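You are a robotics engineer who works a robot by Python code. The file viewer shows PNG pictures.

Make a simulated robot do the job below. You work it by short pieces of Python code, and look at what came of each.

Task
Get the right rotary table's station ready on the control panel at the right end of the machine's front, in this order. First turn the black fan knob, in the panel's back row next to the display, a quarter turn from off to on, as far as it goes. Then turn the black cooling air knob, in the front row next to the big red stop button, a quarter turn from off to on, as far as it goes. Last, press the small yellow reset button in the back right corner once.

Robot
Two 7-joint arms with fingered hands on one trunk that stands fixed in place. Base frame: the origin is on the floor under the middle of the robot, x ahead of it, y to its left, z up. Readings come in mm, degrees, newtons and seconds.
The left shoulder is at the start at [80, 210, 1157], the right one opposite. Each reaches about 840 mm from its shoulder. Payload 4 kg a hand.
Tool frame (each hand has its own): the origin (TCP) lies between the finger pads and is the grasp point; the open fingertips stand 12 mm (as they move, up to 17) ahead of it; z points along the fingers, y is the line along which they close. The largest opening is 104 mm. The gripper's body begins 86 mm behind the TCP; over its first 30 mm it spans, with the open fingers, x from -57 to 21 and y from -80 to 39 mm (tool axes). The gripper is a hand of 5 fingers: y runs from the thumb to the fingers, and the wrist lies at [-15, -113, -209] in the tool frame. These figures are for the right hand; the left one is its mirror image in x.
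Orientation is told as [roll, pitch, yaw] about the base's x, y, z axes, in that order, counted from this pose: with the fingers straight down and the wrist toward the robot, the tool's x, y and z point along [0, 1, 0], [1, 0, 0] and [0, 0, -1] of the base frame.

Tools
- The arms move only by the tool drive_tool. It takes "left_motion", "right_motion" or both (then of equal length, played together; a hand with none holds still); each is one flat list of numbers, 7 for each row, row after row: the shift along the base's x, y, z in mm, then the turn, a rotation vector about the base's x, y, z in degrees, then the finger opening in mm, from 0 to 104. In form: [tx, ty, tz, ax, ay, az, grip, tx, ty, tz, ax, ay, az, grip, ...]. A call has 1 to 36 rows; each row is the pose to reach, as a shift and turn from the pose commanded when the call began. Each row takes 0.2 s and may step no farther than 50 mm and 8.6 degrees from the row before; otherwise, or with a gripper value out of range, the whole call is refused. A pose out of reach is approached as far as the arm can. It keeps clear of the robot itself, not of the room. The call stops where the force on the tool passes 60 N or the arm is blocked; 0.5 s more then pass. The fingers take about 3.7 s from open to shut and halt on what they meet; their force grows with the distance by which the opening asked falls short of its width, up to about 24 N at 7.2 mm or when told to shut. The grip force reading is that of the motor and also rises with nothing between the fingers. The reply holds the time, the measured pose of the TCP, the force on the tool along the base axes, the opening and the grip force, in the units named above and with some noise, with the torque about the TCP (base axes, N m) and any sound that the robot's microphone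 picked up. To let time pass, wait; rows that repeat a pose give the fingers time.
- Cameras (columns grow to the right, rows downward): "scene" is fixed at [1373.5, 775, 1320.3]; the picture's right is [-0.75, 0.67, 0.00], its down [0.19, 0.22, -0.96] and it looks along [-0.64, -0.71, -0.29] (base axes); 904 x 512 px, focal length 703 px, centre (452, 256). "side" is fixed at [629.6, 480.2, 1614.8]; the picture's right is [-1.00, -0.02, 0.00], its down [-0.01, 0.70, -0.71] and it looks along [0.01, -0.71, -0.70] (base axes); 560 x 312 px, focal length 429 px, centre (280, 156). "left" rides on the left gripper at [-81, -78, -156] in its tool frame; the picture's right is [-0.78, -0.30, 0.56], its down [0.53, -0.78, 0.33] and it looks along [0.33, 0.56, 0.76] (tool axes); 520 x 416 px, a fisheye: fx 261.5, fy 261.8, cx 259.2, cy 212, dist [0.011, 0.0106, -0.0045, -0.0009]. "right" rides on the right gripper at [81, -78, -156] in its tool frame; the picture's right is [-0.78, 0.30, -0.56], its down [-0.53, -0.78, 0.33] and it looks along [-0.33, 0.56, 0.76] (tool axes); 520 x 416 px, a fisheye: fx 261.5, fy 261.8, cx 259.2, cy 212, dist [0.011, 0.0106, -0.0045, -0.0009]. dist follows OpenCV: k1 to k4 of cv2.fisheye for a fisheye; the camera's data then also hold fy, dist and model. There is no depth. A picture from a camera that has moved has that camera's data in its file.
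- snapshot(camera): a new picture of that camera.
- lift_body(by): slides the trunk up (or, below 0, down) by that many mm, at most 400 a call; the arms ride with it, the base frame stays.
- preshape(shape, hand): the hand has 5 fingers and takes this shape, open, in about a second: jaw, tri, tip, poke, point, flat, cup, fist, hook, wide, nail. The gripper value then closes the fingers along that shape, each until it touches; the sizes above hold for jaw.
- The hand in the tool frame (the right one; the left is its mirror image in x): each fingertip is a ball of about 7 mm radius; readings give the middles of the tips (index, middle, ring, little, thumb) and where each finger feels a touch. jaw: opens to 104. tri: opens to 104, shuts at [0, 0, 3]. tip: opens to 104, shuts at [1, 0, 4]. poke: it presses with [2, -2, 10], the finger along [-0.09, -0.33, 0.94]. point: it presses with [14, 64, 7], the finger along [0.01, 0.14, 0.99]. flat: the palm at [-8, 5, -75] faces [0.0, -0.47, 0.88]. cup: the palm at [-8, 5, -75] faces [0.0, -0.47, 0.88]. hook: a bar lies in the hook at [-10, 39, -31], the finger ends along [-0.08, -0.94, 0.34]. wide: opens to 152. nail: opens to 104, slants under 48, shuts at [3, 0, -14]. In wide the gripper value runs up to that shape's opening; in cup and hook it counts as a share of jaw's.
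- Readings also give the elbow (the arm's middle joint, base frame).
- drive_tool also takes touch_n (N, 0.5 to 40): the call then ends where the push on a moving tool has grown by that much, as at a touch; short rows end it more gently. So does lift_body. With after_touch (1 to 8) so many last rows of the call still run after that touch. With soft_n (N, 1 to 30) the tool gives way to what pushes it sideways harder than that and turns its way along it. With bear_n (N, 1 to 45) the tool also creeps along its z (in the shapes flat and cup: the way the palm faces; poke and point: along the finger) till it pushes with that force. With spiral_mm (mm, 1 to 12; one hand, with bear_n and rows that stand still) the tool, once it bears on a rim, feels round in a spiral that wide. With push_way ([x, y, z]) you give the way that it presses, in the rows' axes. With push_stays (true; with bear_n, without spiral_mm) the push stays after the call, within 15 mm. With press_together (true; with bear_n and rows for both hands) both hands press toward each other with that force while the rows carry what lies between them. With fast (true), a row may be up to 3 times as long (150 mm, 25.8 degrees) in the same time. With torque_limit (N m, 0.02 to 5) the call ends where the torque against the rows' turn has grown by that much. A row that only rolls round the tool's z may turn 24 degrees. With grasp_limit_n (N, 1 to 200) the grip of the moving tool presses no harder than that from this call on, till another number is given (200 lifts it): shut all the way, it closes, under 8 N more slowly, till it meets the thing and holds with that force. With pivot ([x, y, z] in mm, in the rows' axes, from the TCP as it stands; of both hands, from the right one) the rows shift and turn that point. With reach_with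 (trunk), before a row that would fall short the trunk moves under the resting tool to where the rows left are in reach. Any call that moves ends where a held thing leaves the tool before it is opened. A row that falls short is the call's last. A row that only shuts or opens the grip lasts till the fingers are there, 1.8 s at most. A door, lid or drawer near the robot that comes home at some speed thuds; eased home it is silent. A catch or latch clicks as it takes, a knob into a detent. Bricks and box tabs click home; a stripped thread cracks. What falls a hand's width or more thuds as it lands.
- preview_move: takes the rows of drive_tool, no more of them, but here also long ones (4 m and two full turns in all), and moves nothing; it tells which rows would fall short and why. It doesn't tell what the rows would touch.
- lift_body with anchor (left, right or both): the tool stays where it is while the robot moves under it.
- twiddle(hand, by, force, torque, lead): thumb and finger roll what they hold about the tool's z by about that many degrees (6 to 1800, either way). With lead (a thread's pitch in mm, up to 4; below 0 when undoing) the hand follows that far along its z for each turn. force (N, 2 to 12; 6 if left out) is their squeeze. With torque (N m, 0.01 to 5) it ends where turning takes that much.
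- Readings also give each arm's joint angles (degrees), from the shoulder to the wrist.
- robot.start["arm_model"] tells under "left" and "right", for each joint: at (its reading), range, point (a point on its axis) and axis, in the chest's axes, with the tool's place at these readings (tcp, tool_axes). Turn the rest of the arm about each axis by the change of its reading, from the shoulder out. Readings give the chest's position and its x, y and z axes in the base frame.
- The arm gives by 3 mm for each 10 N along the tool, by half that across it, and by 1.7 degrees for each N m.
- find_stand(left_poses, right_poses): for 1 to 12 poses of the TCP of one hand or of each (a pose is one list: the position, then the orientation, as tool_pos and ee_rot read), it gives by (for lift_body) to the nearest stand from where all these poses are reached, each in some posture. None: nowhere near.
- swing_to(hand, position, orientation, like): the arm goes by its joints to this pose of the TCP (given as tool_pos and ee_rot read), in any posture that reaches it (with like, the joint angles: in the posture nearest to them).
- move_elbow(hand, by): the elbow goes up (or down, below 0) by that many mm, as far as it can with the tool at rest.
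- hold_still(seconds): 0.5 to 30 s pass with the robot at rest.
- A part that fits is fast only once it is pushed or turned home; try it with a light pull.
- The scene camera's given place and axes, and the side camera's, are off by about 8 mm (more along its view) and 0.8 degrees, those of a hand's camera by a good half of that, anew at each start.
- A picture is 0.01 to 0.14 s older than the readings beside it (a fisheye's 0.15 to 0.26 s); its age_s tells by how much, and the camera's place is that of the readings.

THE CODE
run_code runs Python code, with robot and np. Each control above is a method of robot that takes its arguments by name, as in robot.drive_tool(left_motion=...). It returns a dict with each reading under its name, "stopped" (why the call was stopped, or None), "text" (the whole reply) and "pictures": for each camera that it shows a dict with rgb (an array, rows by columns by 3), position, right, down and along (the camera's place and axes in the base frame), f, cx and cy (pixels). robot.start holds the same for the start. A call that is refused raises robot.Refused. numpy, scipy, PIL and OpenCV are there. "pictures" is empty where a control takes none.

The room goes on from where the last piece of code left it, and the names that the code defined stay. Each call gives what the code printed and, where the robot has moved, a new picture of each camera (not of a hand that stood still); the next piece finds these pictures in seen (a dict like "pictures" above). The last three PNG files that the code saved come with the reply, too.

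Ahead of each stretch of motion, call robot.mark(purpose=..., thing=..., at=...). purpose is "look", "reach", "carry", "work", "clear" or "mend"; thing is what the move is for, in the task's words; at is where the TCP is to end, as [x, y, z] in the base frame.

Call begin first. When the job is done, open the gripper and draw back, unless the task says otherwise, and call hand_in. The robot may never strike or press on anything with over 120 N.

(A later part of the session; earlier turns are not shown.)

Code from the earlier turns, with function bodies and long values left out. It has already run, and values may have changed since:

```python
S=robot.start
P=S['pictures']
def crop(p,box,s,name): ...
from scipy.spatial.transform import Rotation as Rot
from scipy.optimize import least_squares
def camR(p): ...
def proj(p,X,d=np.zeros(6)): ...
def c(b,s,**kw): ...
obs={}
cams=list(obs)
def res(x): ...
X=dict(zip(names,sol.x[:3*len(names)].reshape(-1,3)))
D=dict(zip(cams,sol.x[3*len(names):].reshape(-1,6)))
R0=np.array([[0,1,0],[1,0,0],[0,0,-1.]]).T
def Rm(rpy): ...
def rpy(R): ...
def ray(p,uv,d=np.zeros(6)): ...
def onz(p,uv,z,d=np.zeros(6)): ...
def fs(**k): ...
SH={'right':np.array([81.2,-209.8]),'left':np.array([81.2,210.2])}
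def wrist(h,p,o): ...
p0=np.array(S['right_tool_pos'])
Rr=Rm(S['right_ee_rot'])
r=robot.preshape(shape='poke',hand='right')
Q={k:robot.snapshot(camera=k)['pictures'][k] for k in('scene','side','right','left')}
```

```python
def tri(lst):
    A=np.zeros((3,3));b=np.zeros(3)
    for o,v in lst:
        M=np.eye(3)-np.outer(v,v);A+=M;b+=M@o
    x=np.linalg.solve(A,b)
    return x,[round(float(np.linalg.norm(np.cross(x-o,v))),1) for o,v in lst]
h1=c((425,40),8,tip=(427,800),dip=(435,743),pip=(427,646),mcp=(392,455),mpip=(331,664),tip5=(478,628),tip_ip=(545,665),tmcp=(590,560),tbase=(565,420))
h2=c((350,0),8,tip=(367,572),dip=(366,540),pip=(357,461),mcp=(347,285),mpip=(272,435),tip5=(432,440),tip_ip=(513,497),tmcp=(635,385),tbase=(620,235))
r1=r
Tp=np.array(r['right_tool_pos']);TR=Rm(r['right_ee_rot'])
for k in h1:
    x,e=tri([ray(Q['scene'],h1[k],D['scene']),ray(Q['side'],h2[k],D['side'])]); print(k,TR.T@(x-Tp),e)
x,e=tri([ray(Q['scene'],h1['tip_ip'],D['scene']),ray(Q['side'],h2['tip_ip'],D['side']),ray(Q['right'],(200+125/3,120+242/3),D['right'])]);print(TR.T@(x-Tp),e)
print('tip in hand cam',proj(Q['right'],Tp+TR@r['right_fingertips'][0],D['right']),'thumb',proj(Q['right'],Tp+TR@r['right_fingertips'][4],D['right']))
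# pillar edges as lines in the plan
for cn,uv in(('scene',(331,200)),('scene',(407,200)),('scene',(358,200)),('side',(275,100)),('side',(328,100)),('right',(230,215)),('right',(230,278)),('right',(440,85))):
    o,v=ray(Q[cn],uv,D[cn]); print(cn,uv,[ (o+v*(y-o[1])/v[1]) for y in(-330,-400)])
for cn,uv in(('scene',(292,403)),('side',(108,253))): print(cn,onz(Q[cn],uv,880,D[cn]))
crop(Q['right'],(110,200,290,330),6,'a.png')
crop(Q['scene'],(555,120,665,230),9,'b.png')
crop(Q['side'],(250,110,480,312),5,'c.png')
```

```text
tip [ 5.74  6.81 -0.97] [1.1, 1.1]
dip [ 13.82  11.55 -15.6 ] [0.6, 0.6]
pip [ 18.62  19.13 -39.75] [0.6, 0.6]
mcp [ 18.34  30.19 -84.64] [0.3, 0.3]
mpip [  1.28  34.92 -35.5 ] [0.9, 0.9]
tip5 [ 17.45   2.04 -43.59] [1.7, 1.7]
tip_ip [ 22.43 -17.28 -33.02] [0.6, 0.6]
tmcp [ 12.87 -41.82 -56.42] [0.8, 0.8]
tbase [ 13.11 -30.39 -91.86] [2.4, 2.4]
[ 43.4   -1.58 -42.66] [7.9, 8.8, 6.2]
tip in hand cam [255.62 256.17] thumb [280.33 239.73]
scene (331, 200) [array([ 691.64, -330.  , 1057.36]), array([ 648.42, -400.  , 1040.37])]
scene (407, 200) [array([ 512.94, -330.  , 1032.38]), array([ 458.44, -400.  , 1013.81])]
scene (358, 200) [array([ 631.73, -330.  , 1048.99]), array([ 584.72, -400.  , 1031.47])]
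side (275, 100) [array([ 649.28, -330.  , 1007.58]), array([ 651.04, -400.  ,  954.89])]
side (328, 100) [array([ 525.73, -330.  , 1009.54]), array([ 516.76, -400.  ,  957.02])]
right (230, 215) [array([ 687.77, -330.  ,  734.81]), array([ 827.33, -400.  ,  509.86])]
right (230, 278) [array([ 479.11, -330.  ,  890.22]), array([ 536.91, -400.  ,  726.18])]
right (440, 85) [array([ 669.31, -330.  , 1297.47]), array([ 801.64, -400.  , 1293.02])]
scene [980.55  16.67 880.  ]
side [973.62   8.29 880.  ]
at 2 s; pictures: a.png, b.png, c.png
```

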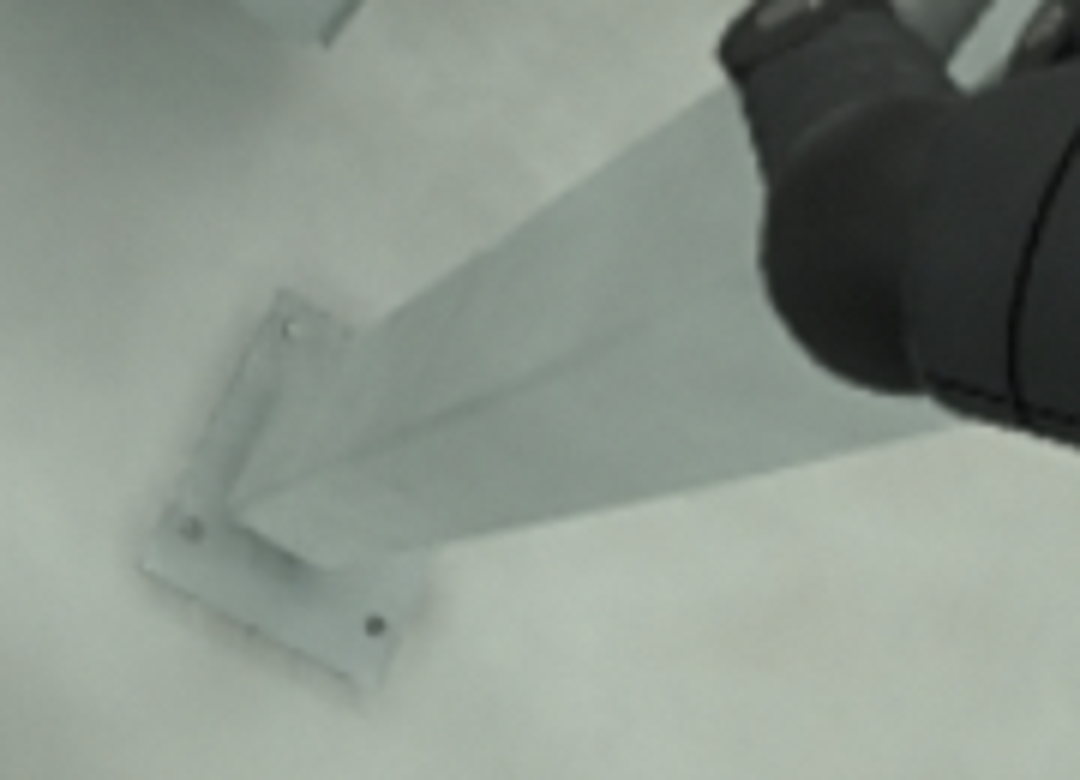

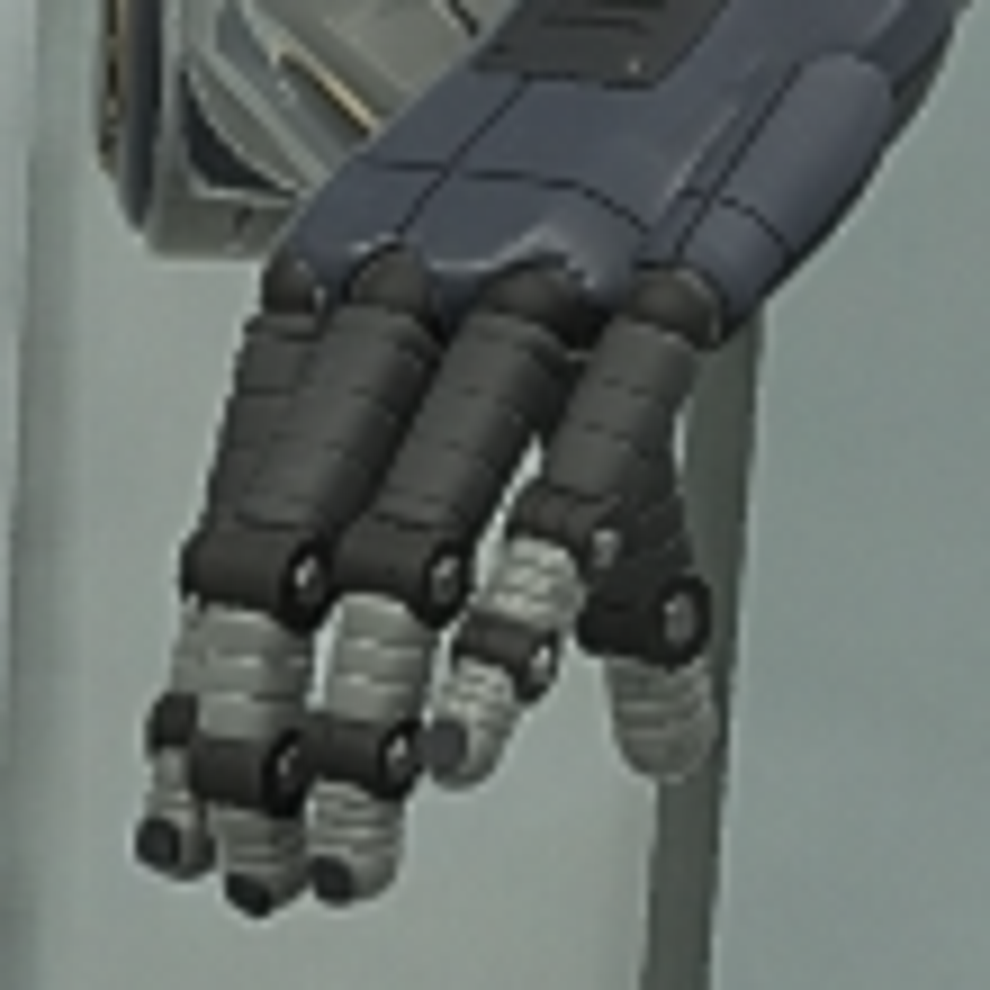

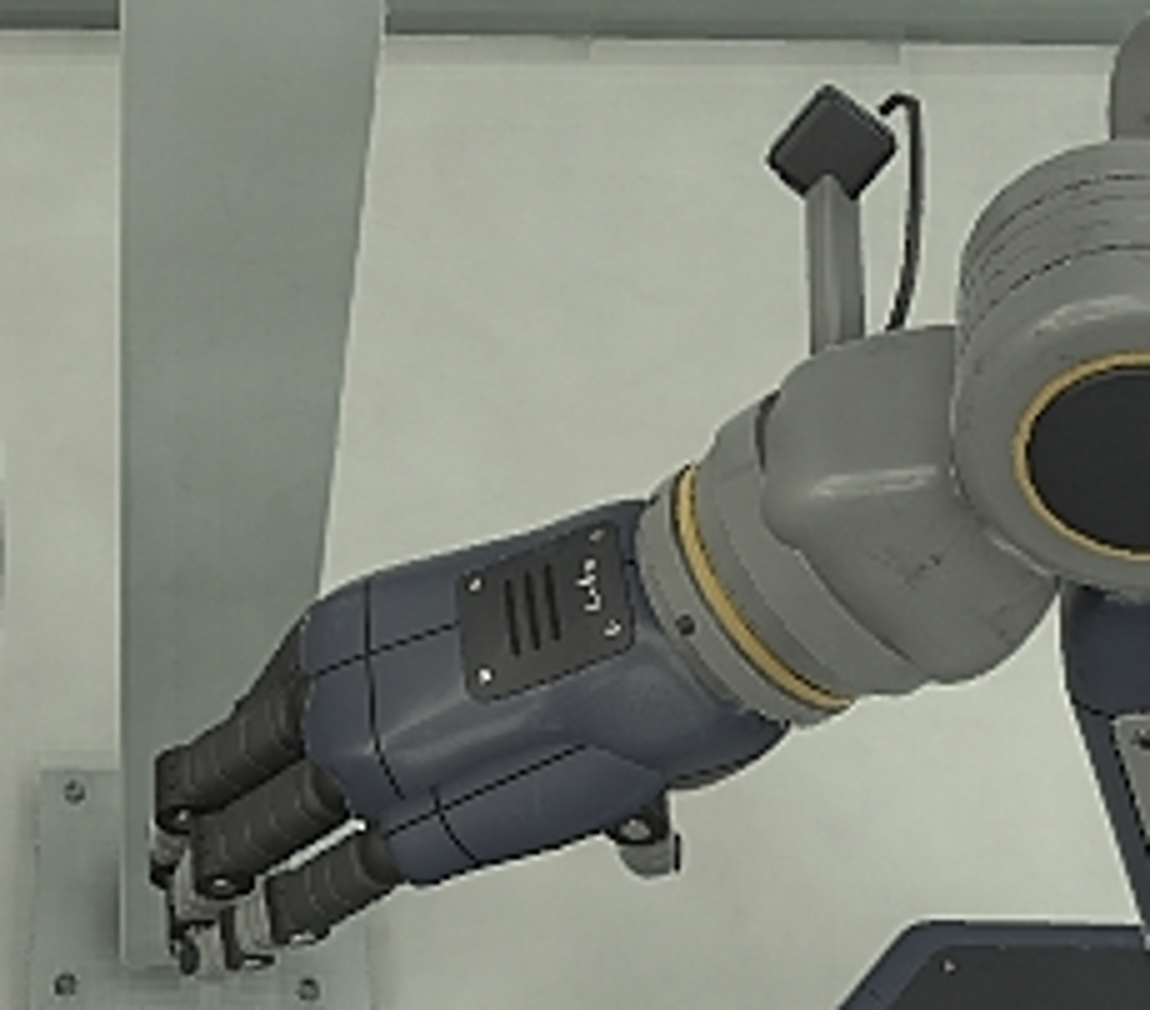

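```python
TIP=np.array([0.7,5.5,4.8]); FD=np.array([-0.09,-0.33,0.94])
def cap(a,ra,b,rb,n=4): return [np.r_[np.array(a)+(np.array(b)-a)*t,ra+(rb-ra)*t] for t in np.linspace(0,1,n)]
HM=np.array(cap([5,18,-35],8.5,[9,27,-78],11)+cap([-11,33,-30],9,[-10,8,-27],8)+cap([-10,8,-27],8,[-9,-3,-44],7)+cap([-11,33,-30],9,[-11,30,-78],11)
 +cap([-30,28,-34],9,[-27,4,-33],8)+cap([-27,4,-33],8,[-25,-7,-50],7)+cap([-30,28,-34],9,[-30,26,-80],11)+cap([-46,24,-44],9,[-41,3,-42],8)+cap([-41,3,-42],8,[-38,-8,-58],7)+cap([-46,24,-44],9,[-47,18,-84],11)
 +cap([11,1,-39],8,[9,-18,-28],9.5)+cap([9,-18,-28],9.5,[7,-43,-51],12)+cap([7,-43,-51],12,[5,-37,-90],17)
 +cap([-43,10,-90],15,[-35,-35,-120],20)+cap([-15,-55,-130],36,[-15,-113,-209],45)+cap([81,-78,-156],25,[30,-85,-170],15))
OBS={'red':(X['red'][:2],20.5,854.5),'air':(X['air'][:2],15,848.5),'fan':(X['fan'][:2],15,848.5),'yel':(X['yel'][:2],12,836),'green':(X['green'][:2],12,834),'blue':(X['blue'][:2],12,834)}
def clear(tip,R,detail=False):
    C=tip+(HM[:,:3]-TIP)@R.T; rr=HM[:,3]; out={}
    for k,(cxy,rad,top) in OBS.items():
        dr=np.maximum(np.linalg.norm(C[:,:2]-cxy,axis=1)-rad,0); dz=np.maximum(C[:,2]-top,0)
        out[k]=float((np.hypot(dr,dz)-rr).min())
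    d=np.maximum(np.maximum(np.array([710,-195,690])-C,C-np.array([888,253,822.5])),0)
    out['panel']=float((np.linalg.norm(d,axis=1)-rr).min())
    d=np.maximum(np.maximum(np.array([526,-430,0])-C,C-np.array([650,-306,3000])),0)
    out['pillar']=float((np.linalg.norm(d,axis=1)-rr).min())
    return {k:round(v) for k,v in out.items()} if detail else min(out.values())
def wr(tip,R): return tip+R@(np.array([-15,-113,-209])-TIP)
def arc(k,a0,rad=16,z=841,n=4,sw=95): return [np.r_[X[k][:2]+rad*np.array([np.cos(a),np.sin(a)]),z] for a in np.radians(np.linspace(a0,a0-sw,n))]
tasks={'fan_head':arc('fan',140),'fan_tail':arc('fan',-40),'air_head':arc('air',140),'air_tail':arc('air',-40),'yel':[np.r_[X['yel'][:2],838.5]]}
import itertools
for tn,pts in tasks.items():
    L=[]
    for o in itertools.product(range(-40,41,10),range(-46,-9,3),range(-40,41,5)):
        R=Rm(o); f=R@FD; tilt=np.degrees(np.arccos(-f[2]))
        if tilt>30: continue
        d=max(np.linalg.norm(wr(p,R)[:2]-SH['right']) for p in pts)
        if d>586: continue
        L.append((min(clear(p,R) for p in pts),o,round(d),round(tilt)))
    L.sort(reverse=True)
    print(tn)
    for l in L[:3]+[l for l in L if l[3]<=14][:3]: print('  ',round(l[0],1),l[1:],clear(pts[0],Rm(l[1]),True),wr(pts[0],Rm(l[1])))
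```

```text
fan_head
   11.6 ((-20, -37, 10), 585, 28) {'red': 80, 'air': 21, 'fan': 18, 'yel': 102, 'green': 18, 'blue': 71, 'panel': 17, 'pillar': 260} [602.86  -0.2  934.42]
   11.5 ((-10, -40, 0), 583, 25) {'red': 73, 'air': 24, 'fan': 18, 'yel': 96, 'green': 15, 'blue': 69, 'panel': 17, 'pillar': 260} [600.59   1.97 928.21]
   10.9 ((0, -34, -5), 586, 15) {'red': 69, 'air': 23, 'fan': 17, 'yel': 86, 'green': 24, 'blue': 75, 'panel': 23, 'pillar': 245} [610.12 -16.35 951.98]
   10.2 ((10, -31, -10), 583, 12) {'red': 63, 'air': 21, 'fan': 15, 'yel': 76, 'green': 29, 'blue': 80, 'panel': 26, 'pillar': 226} [613.88 -35.26 958.11]
   9.0 ((10, -31, -5), 580, 12) {'red': 61, 'air': 16, 'fan': 15, 'yel': 74, 'green': 33, 'blue': 86, 'panel': 26, 'pillar': 207} [616.05 -53.9  958.11]
   8.6 ((0, -31, 5), 583, 13) {'red': 68, 'air': 14, 'fan': 16, 'yel': 82, 'green': 34, 'blue': 87, 'panel': 25, 'pillar': 207} [618.94 -53.79 963.23]
fan_tail
   8.7 ((30, -19, -15), 585, 23) {'red': 38, 'air': 18, 'fan': 9, 'yel': 33, 'green': 67, 'blue': 119, 'panel': 28, 'pillar': 148} [ 657.8  -112.72  970.07]
   8.3 ((30, -22, -10), 583, 23) {'red': 32, 'air': 14, 'fan': 9, 'yel': 33, 'green': 70, 'blue': 123, 'panel': 27, 'pillar': 133} [ 658.43 -128.32  961.  ]
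   8.1 ((30, -19, -20), 582, 23) {'red': 39, 'air': 19, 'fan': 8, 'yel': 33, 'green': 62, 'blue': 114, 'panel': 28, 'pillar': 166} [652.22 -95.43 970.07]
   5.8 ((10, -28, 0), 581, 10) {'red': 50, 'air': 12, 'fan': 6, 'yel': 53, 'green': 62, 'blue': 115, 'panel': 28, 'pillar': 168} [650.77 -92.85 968.87]
   5.4 ((10, -28, 5), 583, 10) {'red': 45, 'air': 11, 'fan': 7, 'yel': 51, 'green': 67, 'blue': 121, 'panel': 28, 'pillar': 151} [ 656.12 -110.28  968.87]
   5.2 ((10, -28, -5), 582, 10) {'red': 57, 'air': 14, 'fan': 5, 'yel': 55, 'green': 57, 'blue': 109, 'panel': 28, 'pillar': 186} [646.96 -75.03 968.87]
air_head
   17.2 ((-10, -13, -15), 582, 16) {'red': 54, 'air': 18, 'fan': 67, 'yel': 114, 'green': 52, 'blue': 101, 'panel': 34, 'pillar': 232} [ 592.35   18.57 1022.16]
   17.0 ((-20, -19, -10), 580, 24) {'red': 64, 'air': 19, 'fan': 69, 'yel': 122, 'green': 48, 'blue': 96, 'panel': 28, 'pillar': 242} [578.27  43.94 997.46]
   16.8 ((-10, -16, -15), 575, 15) {'red': 55, 'air': 18, 'fan': 69, 'yel': 116, 'green': 51, 'blue': 100, 'panel': 32, 'pillar': 232} [ 583.41   20.96 1013.35]
   16.3 ((0, -10, -15), 567, 11) {'red': 41, 'air': 16, 'fan': 68, 'yel': 106, 'green': 58, 'blue': 107, 'panel': 37, 'pillar': 219} [ 591.97  -20.01 1030.97]
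   16.3 ((0, -10, -20), 575, 11) {'red': 42, 'air': 17, 'fan': 69, 'yel': 108, 'green': 56, 'blue': 105, 'panel': 37, 'pillar': 219} [ 594.7    -6.8  1030.97]
   16.3 ((0, -10, -25), 583, 11) {'red': 44, 'air': 17, 'fan': 71, 'yel': 108, 'green': 53, 'blue': 102, 'panel': 37, 'pillar': 220} [ 598.57    6.12 1030.97]
air_tail
   15.2 ((10, -19, 40), 584, 4) {'red': 25, 'air': 15, 'fan': 48, 'yel': 58, 'green': 90, 'blue': 144, 'panel': 33, 'pillar': 41} [ 665.27 -221.03  998.92]
   15.2 ((10, -13, 35), 585, 7) {'red': 26, 'air': 15, 'fan': 45, 'yel': 57, 'green': 89, 'blue': 142, 'panel': 37, 'pillar': 61} [ 666.41 -201.35 1016.84]
   15.1 ((10, -10, 30), 582, 10) {'red': 25, 'air': 15, 'fan': 44, 'yel': 56, 'green': 88, 'blue': 141, 'panel': 38, 'pillar': 75} [ 663.1  -187.16 1025.09]
   15.2 ((10, -19, 40), 584, 4) {'red': 25, 'air': 15, 'fan': 48, 'yel': 58, 'green': 90, 'blue': 144, 'panel': 33, 'pillar': 41} [ 665.27 -221.03  998.92]
   15.2 ((10, -13, 35), 585, 7) {'red': 26, 'air': 15, 'fan': 45, 'yel': 57, 'green': 89, 'blue': 142, 'panel': 37, 'pillar': 61} [ 666.41 -201.35 1016.84]
   15.1 ((10, -10, 30), 582, 10) {'red': 25, 'air': 15, 'fan': 44, 'yel': 56, 'green': 88, 'blue': 141, 'panel': 38, 'pillar': 75} [ 663.1  -187.16 1025.09]
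yel
   17.7 ((30, -10, -40), 578, 25) {'red': 18, 'air': 60, 'fan': 86, 'yel': 20, 'green': 144, 'blue': 200, 'panel': 26, 'pillar': 116} [ 655.13 -145.25  992.54]
   16.6 ((20, -19, -40), 583, 14) {'red': 17, 'air': 48, 'fan': 77, 'yel': 22, 'green': 131, 'blue': 164, 'panel': 31, 'pillar': 152} [ 654.48 -102.13  984.8 ]
   16.3 ((30, -10, -35), 576, 25) {'red': 16, 'air': 64, 'fan': 89, 'yel': 20, 'green': 148, 'blue': 205, 'panel': 26, 'pillar': 99} [ 655.63 -161.86  992.54]
   16.6 ((20, -19, -40), 583, 14) {'red': 17, 'air': 48, 'fan': 77, 'yel': 22, 'green': 131, 'blue': 164, 'panel': 31, 'pillar': 152} [ 654.48 -102.13  984.8 ]
   16.2 ((20, -16, -35), 583, 14) {'red': 16, 'air': 54, 'fan': 82, 'yel': 22, 'green': 138, 'blue': 178, 'panel': 32, 'pillar': 137} [ 657.7  -123.48  993.8 ]
   14.2 ((20, -22, -40), 579, 14) {'red': 14, 'air': 45, 'fan': 76, 'yel': 22, 'green': 125, 'blue': 156, 'panel': 29, 'pillar': 153} [648.8  -97.36 975.41]
at 2 s; pictures: none, as the robot has not moved
```

```python
from scipy.spatial.transform import Slerp
from scipy.interpolate import CubicSpline
cmd={'p':np.array(r['right_tool_pos'],float),'R':Rm(r['right_ee_rot'])}
def tipof(r): return np.array(r['right_tool_pos'])+Rm(r['right_ee_rot'])@np.array(r['right_fingertips'][0])
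def cmdtip(): return cmd['p']+cmd['R']@TIP
def mkrows(tips,Rs):
    out=[]
    for t,R in zip(tips,Rs):
        out+=list(t-R@TIP-cmd['p'])+list(Rot.from_matrix(R@cmd['R'].T).as_rotvec(degrees=True))+[0]
    return [float(v) for v in out]
def show(r):
    print('stopped:',r['stopped'])
    print('\n'.join(l for l in r['text'].split('\n') if not l.startswith('left_') and not l.startswith('chest axes')))
    print('tip',tipof(r),'cmd',cmdtip())
LOG=[]
def go(tips,Rs,**kw):
    r=robot.drive_tool(right_motion=mkrows(tips,Rs),**kw)
    if r['stopped'] is None: cmd['p']=tips[-1]-Rs[-1]@TIP; cmd['R']=Rs[-1]
    else: cmd['p']=np.array(r['right_tool_pos'],float); cmd['R']=Rm(r['right_ee_rot'])
    LOG.append(r); show(r); return r
def ease(n): t=np.arange(1,n+1)/n; return t*t*(3-2*t)
def bez(pts,s):
    from math import comb
    n=len(pts)-1
    return [sum(comb(n,i)*u**i*(1-u)**(n-i)*np.array(p,float) for i,p in enumerate(pts)) for u in s]
def slerp(Ra,Rb,s): return list(Slerp([0,1],Rot.from_matrix([Ra,Rb]))(np.clip(s,0,1)).as_matrix())
def snaps(ks=('scene','side','right','left')): return {k:robot.snapshot(camera=k)['pictures'][k] for k in ks}
RF=Rm([10,-31,-10]); hov=np.array([822,-19,872.])
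robot.mark(purpose='reach',thing='black fan knob',at=[float(v) for v in hov-RF@TIP])
r=robot.lift_body(by=-185)
cmd['p']=np.array(r['right_tool_pos'],float);cmd['R']=Rm(r['right_ee_rot']); show(r); r2=r
Q2=snaps()
s=ease(17)
tips=bez([cmdtip(),[560,-120,975],[790,-25,935],hov],s); Rs=slerp(cmd['R'],RF,s*1.1)
pv=robot.preview_move(right_motion=mkrows(tips,Rs))['text'];print(pv)
print('clearance',min(clear(t,R) for t,R in zip(tips,Rs)),min(clear(t,R,True)['pillar'] for t,R in zip(tips,Rs)))
if pv.startswith('every row is in reach') and r['stopped'] is None:
    r=go(tips,Rs); r3=r; Q3=snaps()
    crop(Q3['scene'],(305,310,435,410),9,'a.png'); crop(Q3['side'],(155,190,265,275),10,'b.png'); crop(Q3['right'],(150,130,350,330),5,'c.png')
```

```text
stopped: None
t: 4.4
right_tool_pos: [405.7, -232.0, 969.2]
right_ee_rot: [-0.1, 0.1, 0.1]
right_ft_force: [-0.2, -0.8, 0.1]
right_wrist_torque: [0.0, -0.02, -0.04]
right_finger_gap: 0.2
right_grasp_force: 0.0
right_shape: poke
right_fingertips: [[2.4, 1.0, 2.4], [-9.2, -4.0, -47.6], [-25.1, -6.9, -55.2], [-36.9, -9.4, -61.8], [6.1, -2.8, -40.8]]
right_joint angles: [-43.0, 100.7, 43.6, 113.1, -81.9, -115.3, -63.8]
right_elbow: [290.3, 1.6, 1015.0]
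trunk travel left (down, up): [-347.0, 493.0]
chest position: [2.8, 0.9, 972.0]
tip [ 406.69 -229.6   966.79] cmd [ 411.19 -231.3   964.39]
every row is in reach
right fingertips at the last pose, as now bent (base frame): [[817.0, -18.0, 871.0], [786.0, -32.0, 909.0], [777.0, -48.0, 912.0], [771.0, -61.0, 915.0], [791.0, -17.0, 907.0]]
clearance 42.61852385317151 71
stopped: None
t: 8.8
right_tool_pos: [815.4, -20.3, 872.5]
right_ee_rot: [9.9, -31.0, -10.2]
right_ft_force: [0.4, -0.6, 0.0]
right_wrist_torque: [-0.03, -0.02, 0.0]
right_finger_gap: 0.2
right_grasp_force: 0.1
right_shape: poke
right_fingertips: [[2.4, 1.0, 2.4], [-9.2, -4.0, -47.6], [-25.1, -6.9, -55.2], [-36.9, -9.4, -61.8], [6.1, -2.8, -40.8]]
right_joint angles: [-34.4, 80.7, 55.5, 38.9, -62.9, -34.4, 15.9]
right_elbow: [314.0, -31.0, 909.2]
right joints allow a turn about the tool's z of: [40.0, 0.0]
trunk travel left (down, up): [-347.0, 493.0]
chest position: [3.5, 1.1, 972.6]
tip [817.72 -17.9  871.34] cmd [822. -19. 872.]
at 9 s; pictures: scene, right, left, side, a.png, b.png, c.png
```

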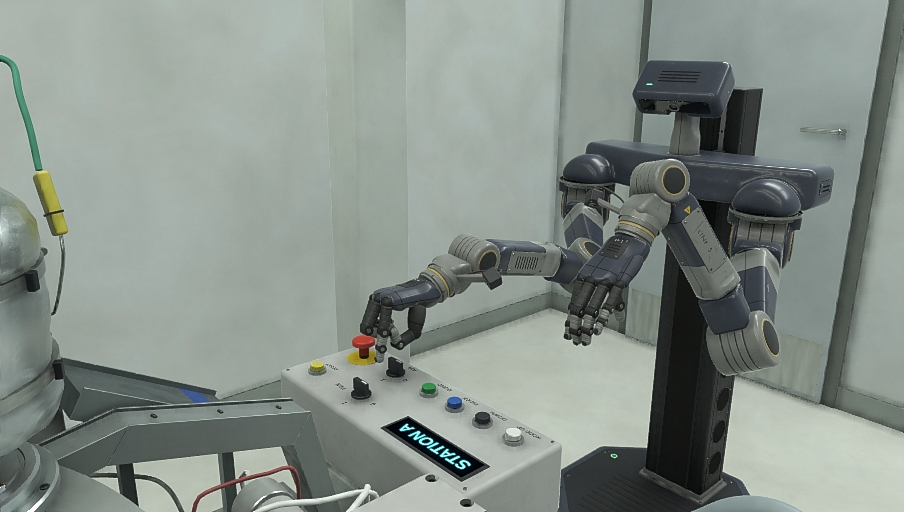

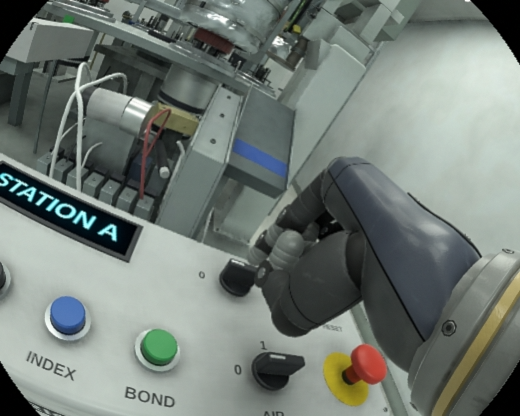

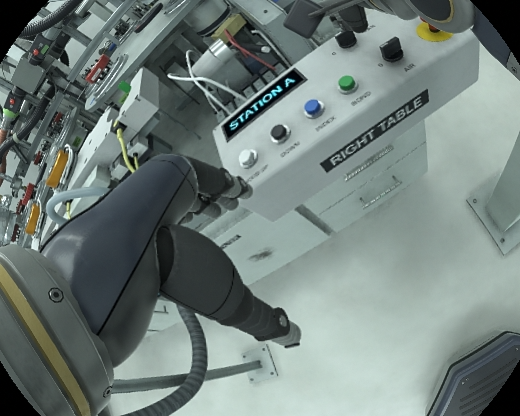

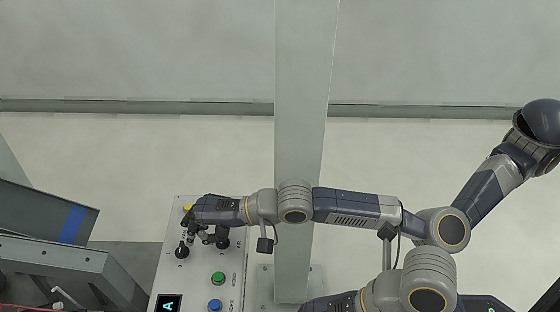

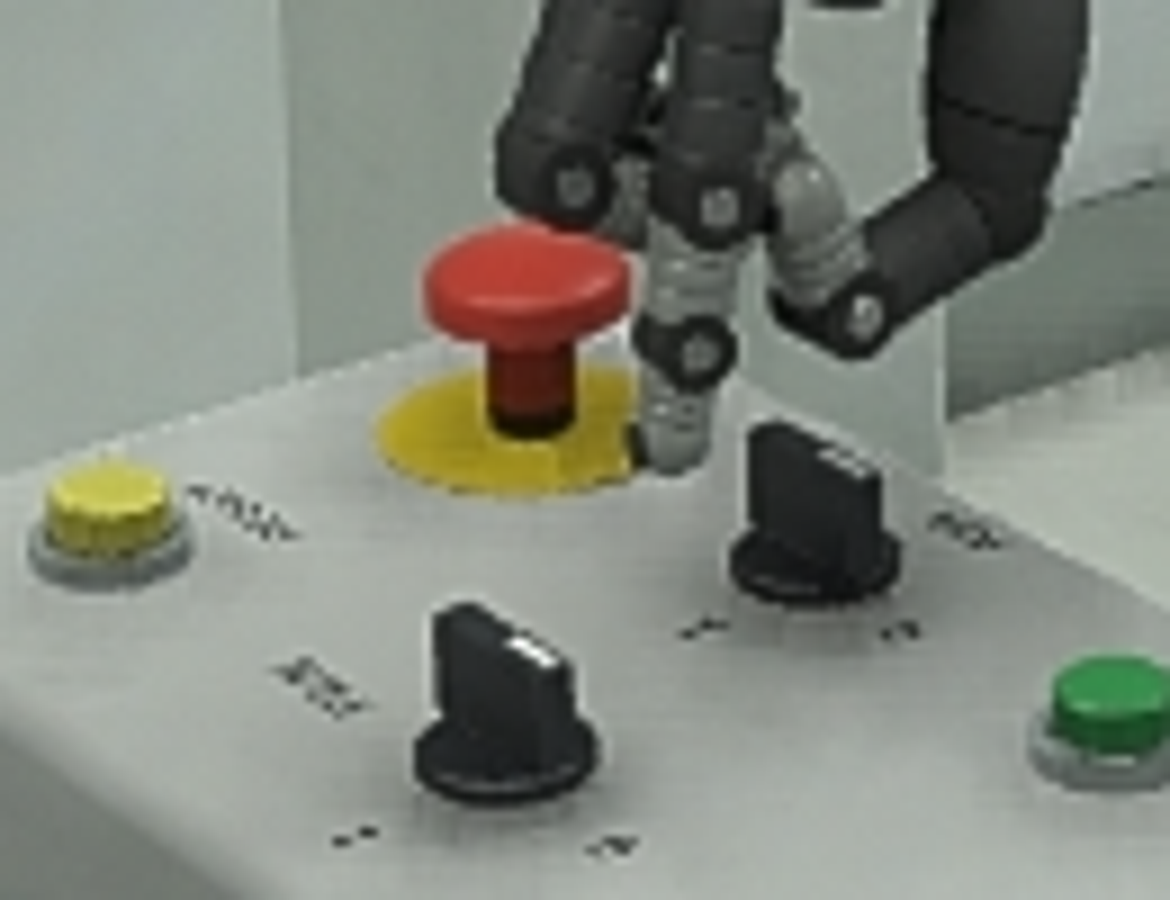

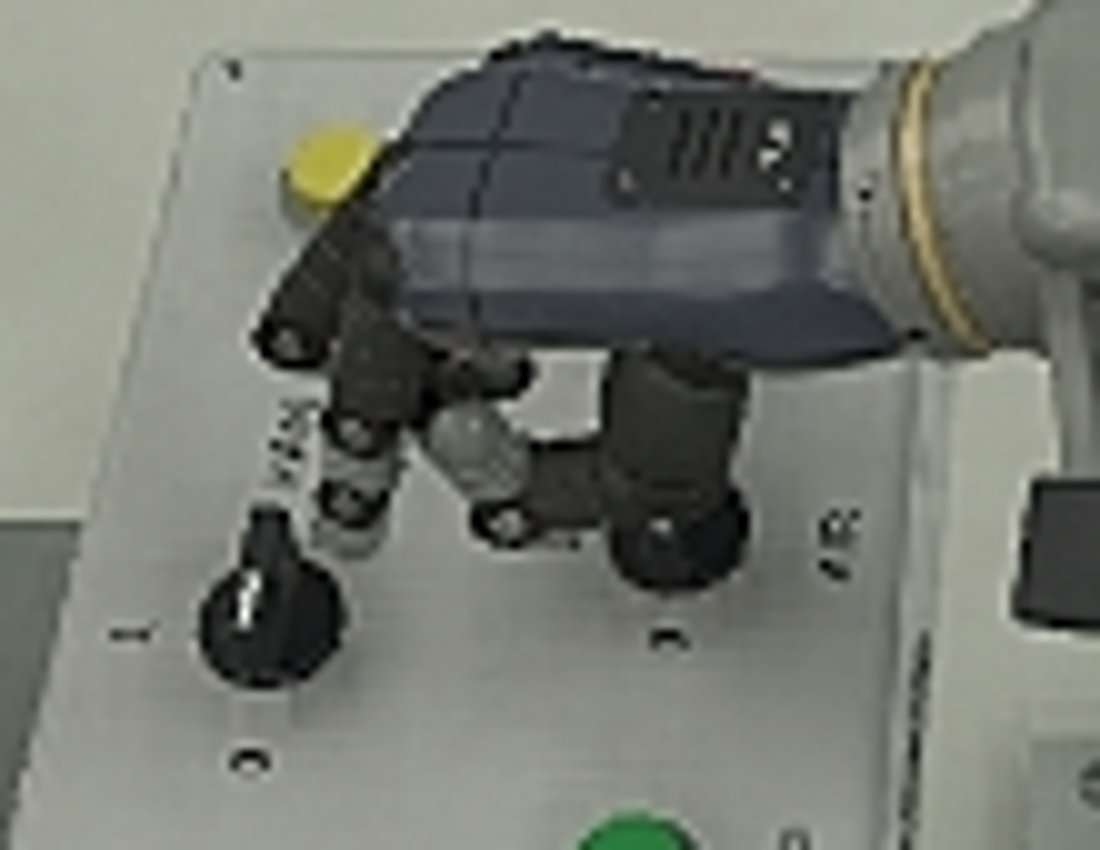

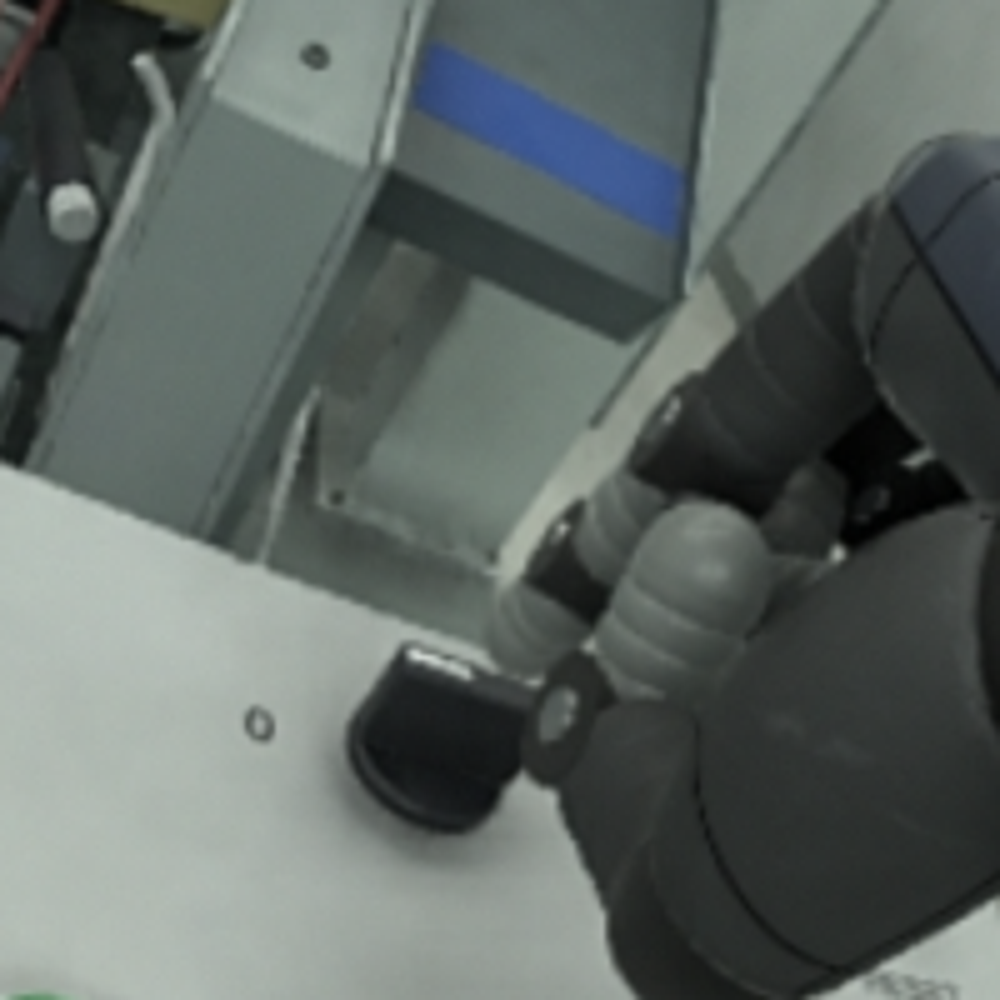

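```python
TIP=np.array(r['right_fingertips'][0])
crop(Q3['right'],(190,240,400,416),6,'a.png'); crop(Q3['right'],(20,200,200,400),5,'b.png'); crop(Q2['left'],(210,0,470,180),5,'c.png')
for cn,b,s in(('scene',(305,310),9),('side',(155,190),10),('right',(150,130),5)):
    print(cn,(proj(Q3[cn],tipof(r3),D[cn])-b)*s,(proj(Q3[cn],X['fan'],D[cn])-b)*s)
```

```text
scene [652.98 495.38] [502.37 637.82]
side [342.13 554.75] [258.02 566.57]
right [509.03 651.33] [490.78 673.56]
at 9 s; pictures: a.png, b.png, c.png
```

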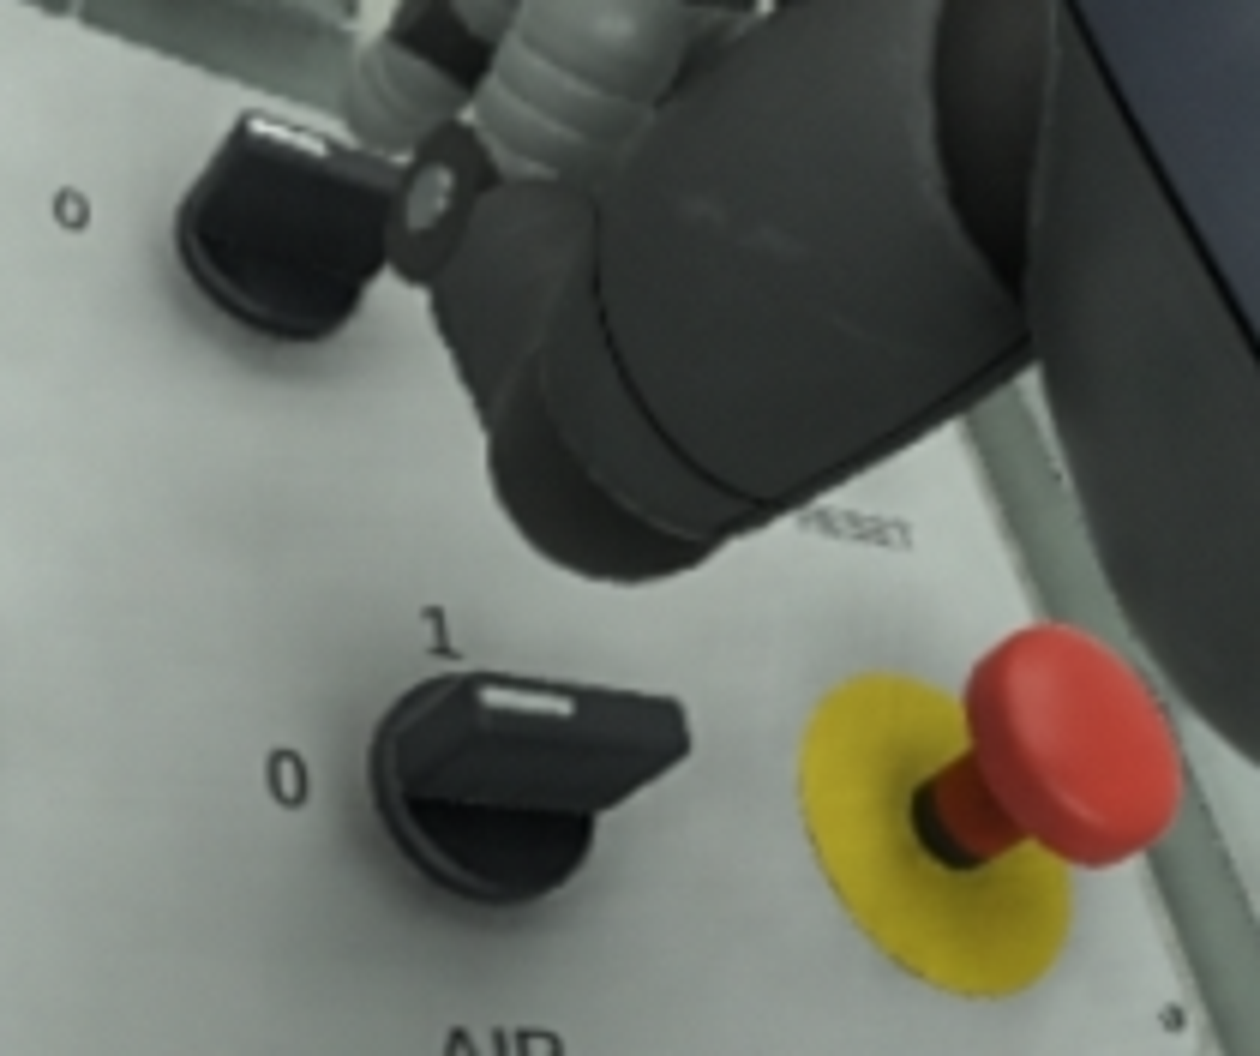

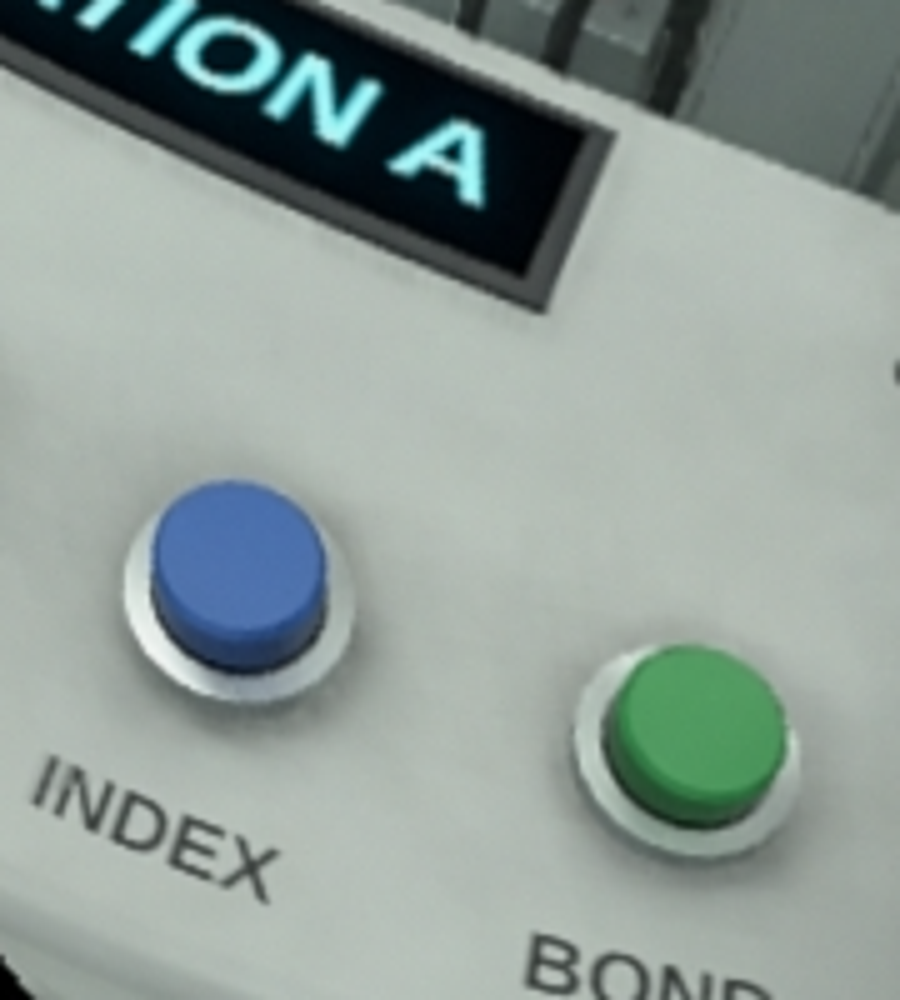

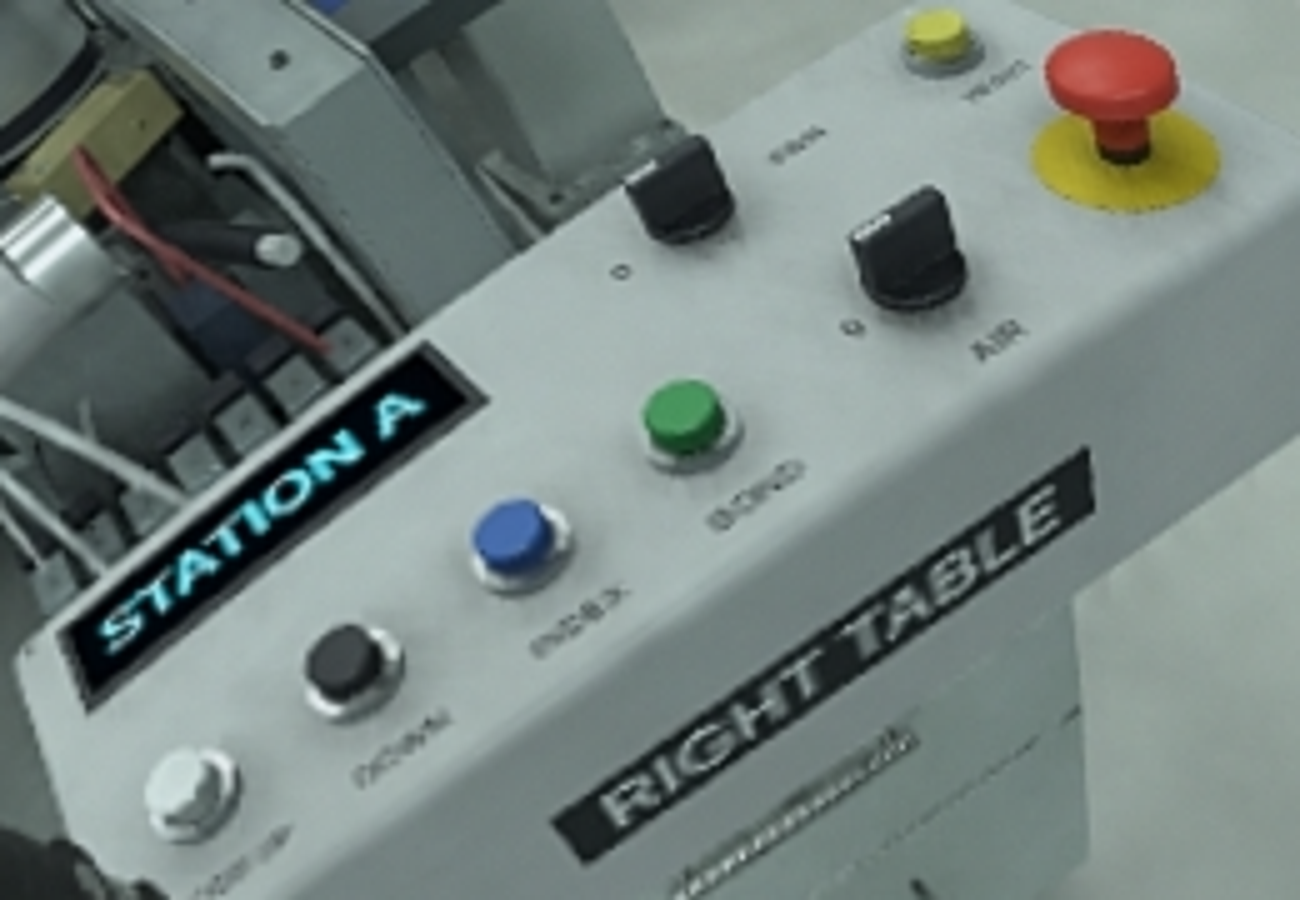

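```python
views=[(cn,P[cn],dict(obs[cn])) for cn in cams]
views[0][2].update(c((305,310),9,tip3=(672,438),ip3=(865,314),dip3=(699,352),pip3=(718,206),fw=(532,651),aw=(843,460)))
views[1][2].update(c((155,190),10,tip3=(348,531),ip3=(510,523),dip3=(345,498),pip3=(353,432),fw=(249,600)))
views.append(('right',Q3['right'],{**c((190,240),6,f0=(71,209),a0=(287,779),a1=(440,633),air=(580,710),aw=(526,701),fw=(288,135),fan=(329,148),red=(1082,737),sfr=(1172,1017)),
  **c((20,200),5,dfr=(547,316),dbr=(617,132),blue=(238,557),green=(700,720)),**c((150,130),5,tip3=(530,632),ip3=(558,713),dip3=(560,535),pip3=(663,417))}))
views.append(('left',Q2['left'],c((210,0),5,f0=(621,271),a0=(852,327),fw=(643,173),aw=(872,226),fan=(664,160),air=(895,212),red=(1111,63),yel=(936,27),disc=(1126,158),green=(682,409),blue=(510,531),black=(339,659),white=(177,788),dfr=(491,401),dbr=(426,339),dbl=(56,630),dfl=(87,715))))
known={'tip3':(tipof(r3),0.7)}
def BA():
    global X,D,DV
    names=sorted({k for v in views for k in v[2]}); n=len(names)
    def res(x):
        XX=x[:3*n].reshape(-1,3); DD=x[3*n:3*n+24].reshape(-1,6); E=x[3*n+24:].reshape(-1,6); r=[]
        for vi,(cn,p,o) in enumerate(views):
            for k,uv in o.items(): r+=list((proj(p,XX[names.index(k)],DD[cams.index(cn)]+E[vi])-uv)/0.4)
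            r+=list(E[vi]/(np.array([.3,.3,.3,.08,.08,.08]) if cn in('left','right') else 1e-3))
        for ci,cn in enumerate(cams): r+=list(DD[ci]/((1 if cn in('scene','side') else .55)*np.array([5,5,8,.5,.5,.5])))
        for k,(p,s) in known.items(): r+=list((XX[names.index(k)]-p)/s)
        return np.array(r)
    x0=np.r_[np.concatenate([X.get(k,np.array([800,-20,860.])) for k in names]),np.zeros(24+6*len(views))]
    sol=least_squares(res,x0)
    X=dict(zip(names,sol.x[:3*n].reshape(-1,3))); D=dict(zip(cams,sol.x[3*n:3*n+24].reshape(-1,6))); DV=sol.x[3*n+24:].reshape(-1,6)
    sd=np.sqrt(np.diag(np.linalg.inv(sol.jac.T@sol.jac)))
    for i,k in enumerate(names): print(k,X[k],sd[3*i:3*i+3])
    print(D,sol.cost,len(sol.fun)-len(sol.x),np.abs(sol.fun).max())
BA(); print('tip read',tipof(r3))
for uv in[(473,674),(478,722),(680,700),(690,745)]: print('wing corner',onz(Q3['right'],np.array((190,240))+np.array(uv)/6,X['air'][2],D['right']+DV[4])-X['air'])
for uv in[(408,797),(600,812)]:
    o,v=ray(Q3['right'],np.array((190,240))+np.array(uv)/6,D['right']+DV[4]); print('wing foot',o+v*(X['air'][0]-4-o[0])/v[0]-X['air'])
```

```text
a0 [759.16 -30.68 812.27] [0.89 0.84 0.97]
a1 [784.94 -55.86 811.9 ] [0.9  0.92 1.02]
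air [759.51 -55.38 838.77] [0.87 0.85 0.93]
aw [759.23 -46.92 839.65] [0.89 0.88 0.95]
black [758.83 148.18 823.53] [1.06 0.93 1.05]
blue [759.4   88.56 823.64] [0.92 0.82 0.96]
dbl [877.15 232.72 812.94] [1.21 1.09 1.12]
dbr [876.83  64.05 812.83] [0.96 0.83 0.91]
dfl [827.52 232.53 812.41] [1.18 1.07 1.13]
dfr [826.82  63.46 812.52] [0.92 0.82 0.92]
dip3 [815.45 -11.95 889.74] [0.87 0.79 0.82]
disc [ 759.29 -144.76  810.75] [0.97 0.99 1.08]
f0 [844.07   0.14 812.17] [0.91 0.82 0.91]
f1 [875.08 -29.82 812.87] [1.03 1.27 1.22]
fan [844.45 -29.61 839.11] [0.89 0.81 0.88]
fw [844.   -21.91 839.58] [0.9  0.82 0.88]
green [759.36  29.   823.87] [0.89 0.79 0.95]
ip3 [782.6   -8.46 887.57] [0.86 0.8  0.84]
pip3 [810.44 -11.53 913.93] [0.87 0.79 0.8 ]
red [ 759.23 -145.21  843.72] [0.9  0.96 0.98]
sbr [ 882.39 -187.7   812.22] [1.03 1.26 1.25]
sfl [721.25 246.01 811.24] [1.3  1.17 1.34]
sfr [ 721.04 -188.38  812.26] [1.02 1.17 1.25]
tip3 [817.46 -17.96 871.71] [0.66 0.66 0.67]
white [758.42 207.88 823.31] [1.14 1.02 1.12]
yel [ 848.61 -149.8   824.72] [0.95 0.99 1.04]
{'scene': array([ -2.69,  -4.05, -16.05,  -0.02,   0.04,   0.14]), 'side': array([-3.44,  1.69,  3.21, -0.05, -0.41,  0.2 ]), 'left': array([ 2.57,  2.35,  5.42,  0.15, -0.11, -0.4 ]), 'right': array([-1.53,  1.52,  6.05,  0.08, -0.06,  0.06])} 50.355517641039064 151 2.2091102132596063
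tip read [817.72 -17.9  871.34]
wing corner [ 2.75 14.48  0.  ]
wing corner [-3.55 14.82  0.  ]
wing corner [  3.22 -15.89   0.  ]
wing corner [ -3.21 -15.72   0.  ]
wing foot [ -4.    11.95 -20.14]
wing foot [ -4.   -15.55 -18.66]
at 9 s; pictures: none, as the robot has not moved
```

```python
KF=np.array([844.2,-29.9]); KA=np.array([759.3,-55.6]); ZT=831.
OBS={'red':(X['red'][:2],20.5,844.5),'air':(KA,15.5,839.5),'fan':(KF,15.5,839.5),'yel':(X['yel'][:2],12,825),'green':(X['green'][:2],12,824),'blue':(X['blue'][:2],12,824)}
def pol(K,a,rad=16.,z=ZT): a=np.radians(a); return np.r_[K+rad*np.array([np.cos(a),np.sin(a)]),z]
def rel(K,r):
    t=tipof(r); d=t[:2]-K; F=np.array(r['right_ft_force'])
    print('rel',d,'rad %.1f ang %.1f z %.1f'%(np.linalg.norm(d),np.degrees(np.arctan2(d[1],d[0])),t[2]),'torque on knob %.3f'%(-(d[0]*F[1]-d[1]*F[0])/1000))
def look():
    q=snaps(('scene','side','right'))
    crop(q['scene'],(300,320,430,415),8,'a.png'); crop(q['side'],(155,190,265,275),9,'b.png'); crop(q['right'],(180,180,340,320),6,'c.png'); return q
a=np.r_[KF+[-15.5,11.5],ZT]
tips=bez([cmdtip(),a+[-3,0,22],a+[-1,0,6],a],ease(7))+[pol(KF,t) for t in(135,125,115,105)]
print(robot.preview_move(right_motion=mkrows(tips+[pol(KF,t) for t in(80,60,40,25)],[RF]*15))['text'])
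robot.mark(purpose='reach',thing='black fan knob',at=[float(v) for v in a-RF@TIP])
r=go(tips[:7],[RF]*7,touch_n=4); rel(KF,r)
if r['stopped'] is None:
    Q4=snaps(('scene','side','right')); r4=r
    robot.mark(purpose='work',thing='black fan knob',at=[float(v) for v in pol(KF,40)-RF@TIP])
    r=go(tips[7:],[RF]*4,touch_n=14); rel(KF,r)
Q5=look(); r5=r
```

```text
every row is in reach
right fingertips at the last pose, as now bent (base frame): [[859.0, -24.0, 830.0], [827.0, -39.0, 868.0], [819.0, -55.0, 871.0], [813.0, -67.0, 874.0], [832.0, -24.0, 866.0]]
stopped: None
t: 11.1
right_tool_pos: [826.2, -20.8, 832.1]
right_ee_rot: [9.9, -30.9, -10.3]
right_ft_force: [0.4, -1.1, 0.2]
right_wrist_torque: [0.03, 0.03, -0.01]
right_finger_gap: 0.2
right_grasp_force: 0.2
right_shape: poke
right_fingertips: [[2.4, 1.0, 2.4], [-9.2, -4.0, -47.6], [-25.1, -6.9, -55.2], [-36.9, -9.4, -61.8], [6.1, -2.8, -40.8]]
right_joint angles: [-32.0, 78.2, 56.5, 33.8, -66.2, -29.3, 20.7]
right_elbow: [318.0, -42.8, 899.3]
right joints allow a turn about the tool's z of: [0.0, 0.0]
trunk travel left (down, up): [-347.0, 493.0]
chest position: [3.5, 1.1, 972.3]
tip [828.53 -18.4  830.94] cmd [828.7 -18.4 831. ]
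rel [-15.67  11.5 ] rad 19.4 ang 143.7 z 830.9 torque on knob -0.013
stopped: None
t: 12.4
right_tool_pos: [835.6, -17.5, 832.4]
right_ee_rot: [9.9, -30.9, -10.2]
right_ft_force: [-4.0, 0.5, 0.2]
right_wrist_torque: [-0.02, 0.0, 0.01]
right_finger_gap: 0.2
right_grasp_force: 0.1
right_shape: poke
right_fingertips: [[3.0, -3.5, 0.6], [-9.2, -4.0, -47.6], [-25.1, -6.9, -55.2], [-36.9, -9.4, -61.8], [6.1, -2.8, -40.8]]
right_touch: [[2.8, 2.9, 2.8], -, -, -, -]
right_joint angles: [-28.7, 79.9, 54.0, 26.7, -70.6, -28.5, 27.9]
right_elbow: [331.0, -56.2, 904.1]
right joints allow a turn about the tool's z of: [0.0, 0.0]
trunk travel left (down, up): [-347.0, 493.0]
chest position: [1.8, 0.2, 971.9]
tip [833.22 -13.96 830.54] cmd [840.06 -14.45 831.  ]
rel [-10.98  15.94] rad 19.3 ang 124.6 z 830.5 torque on knob -0.058
at 13 s; pictures: scene, right, side, a.png, b.png, c.png
```

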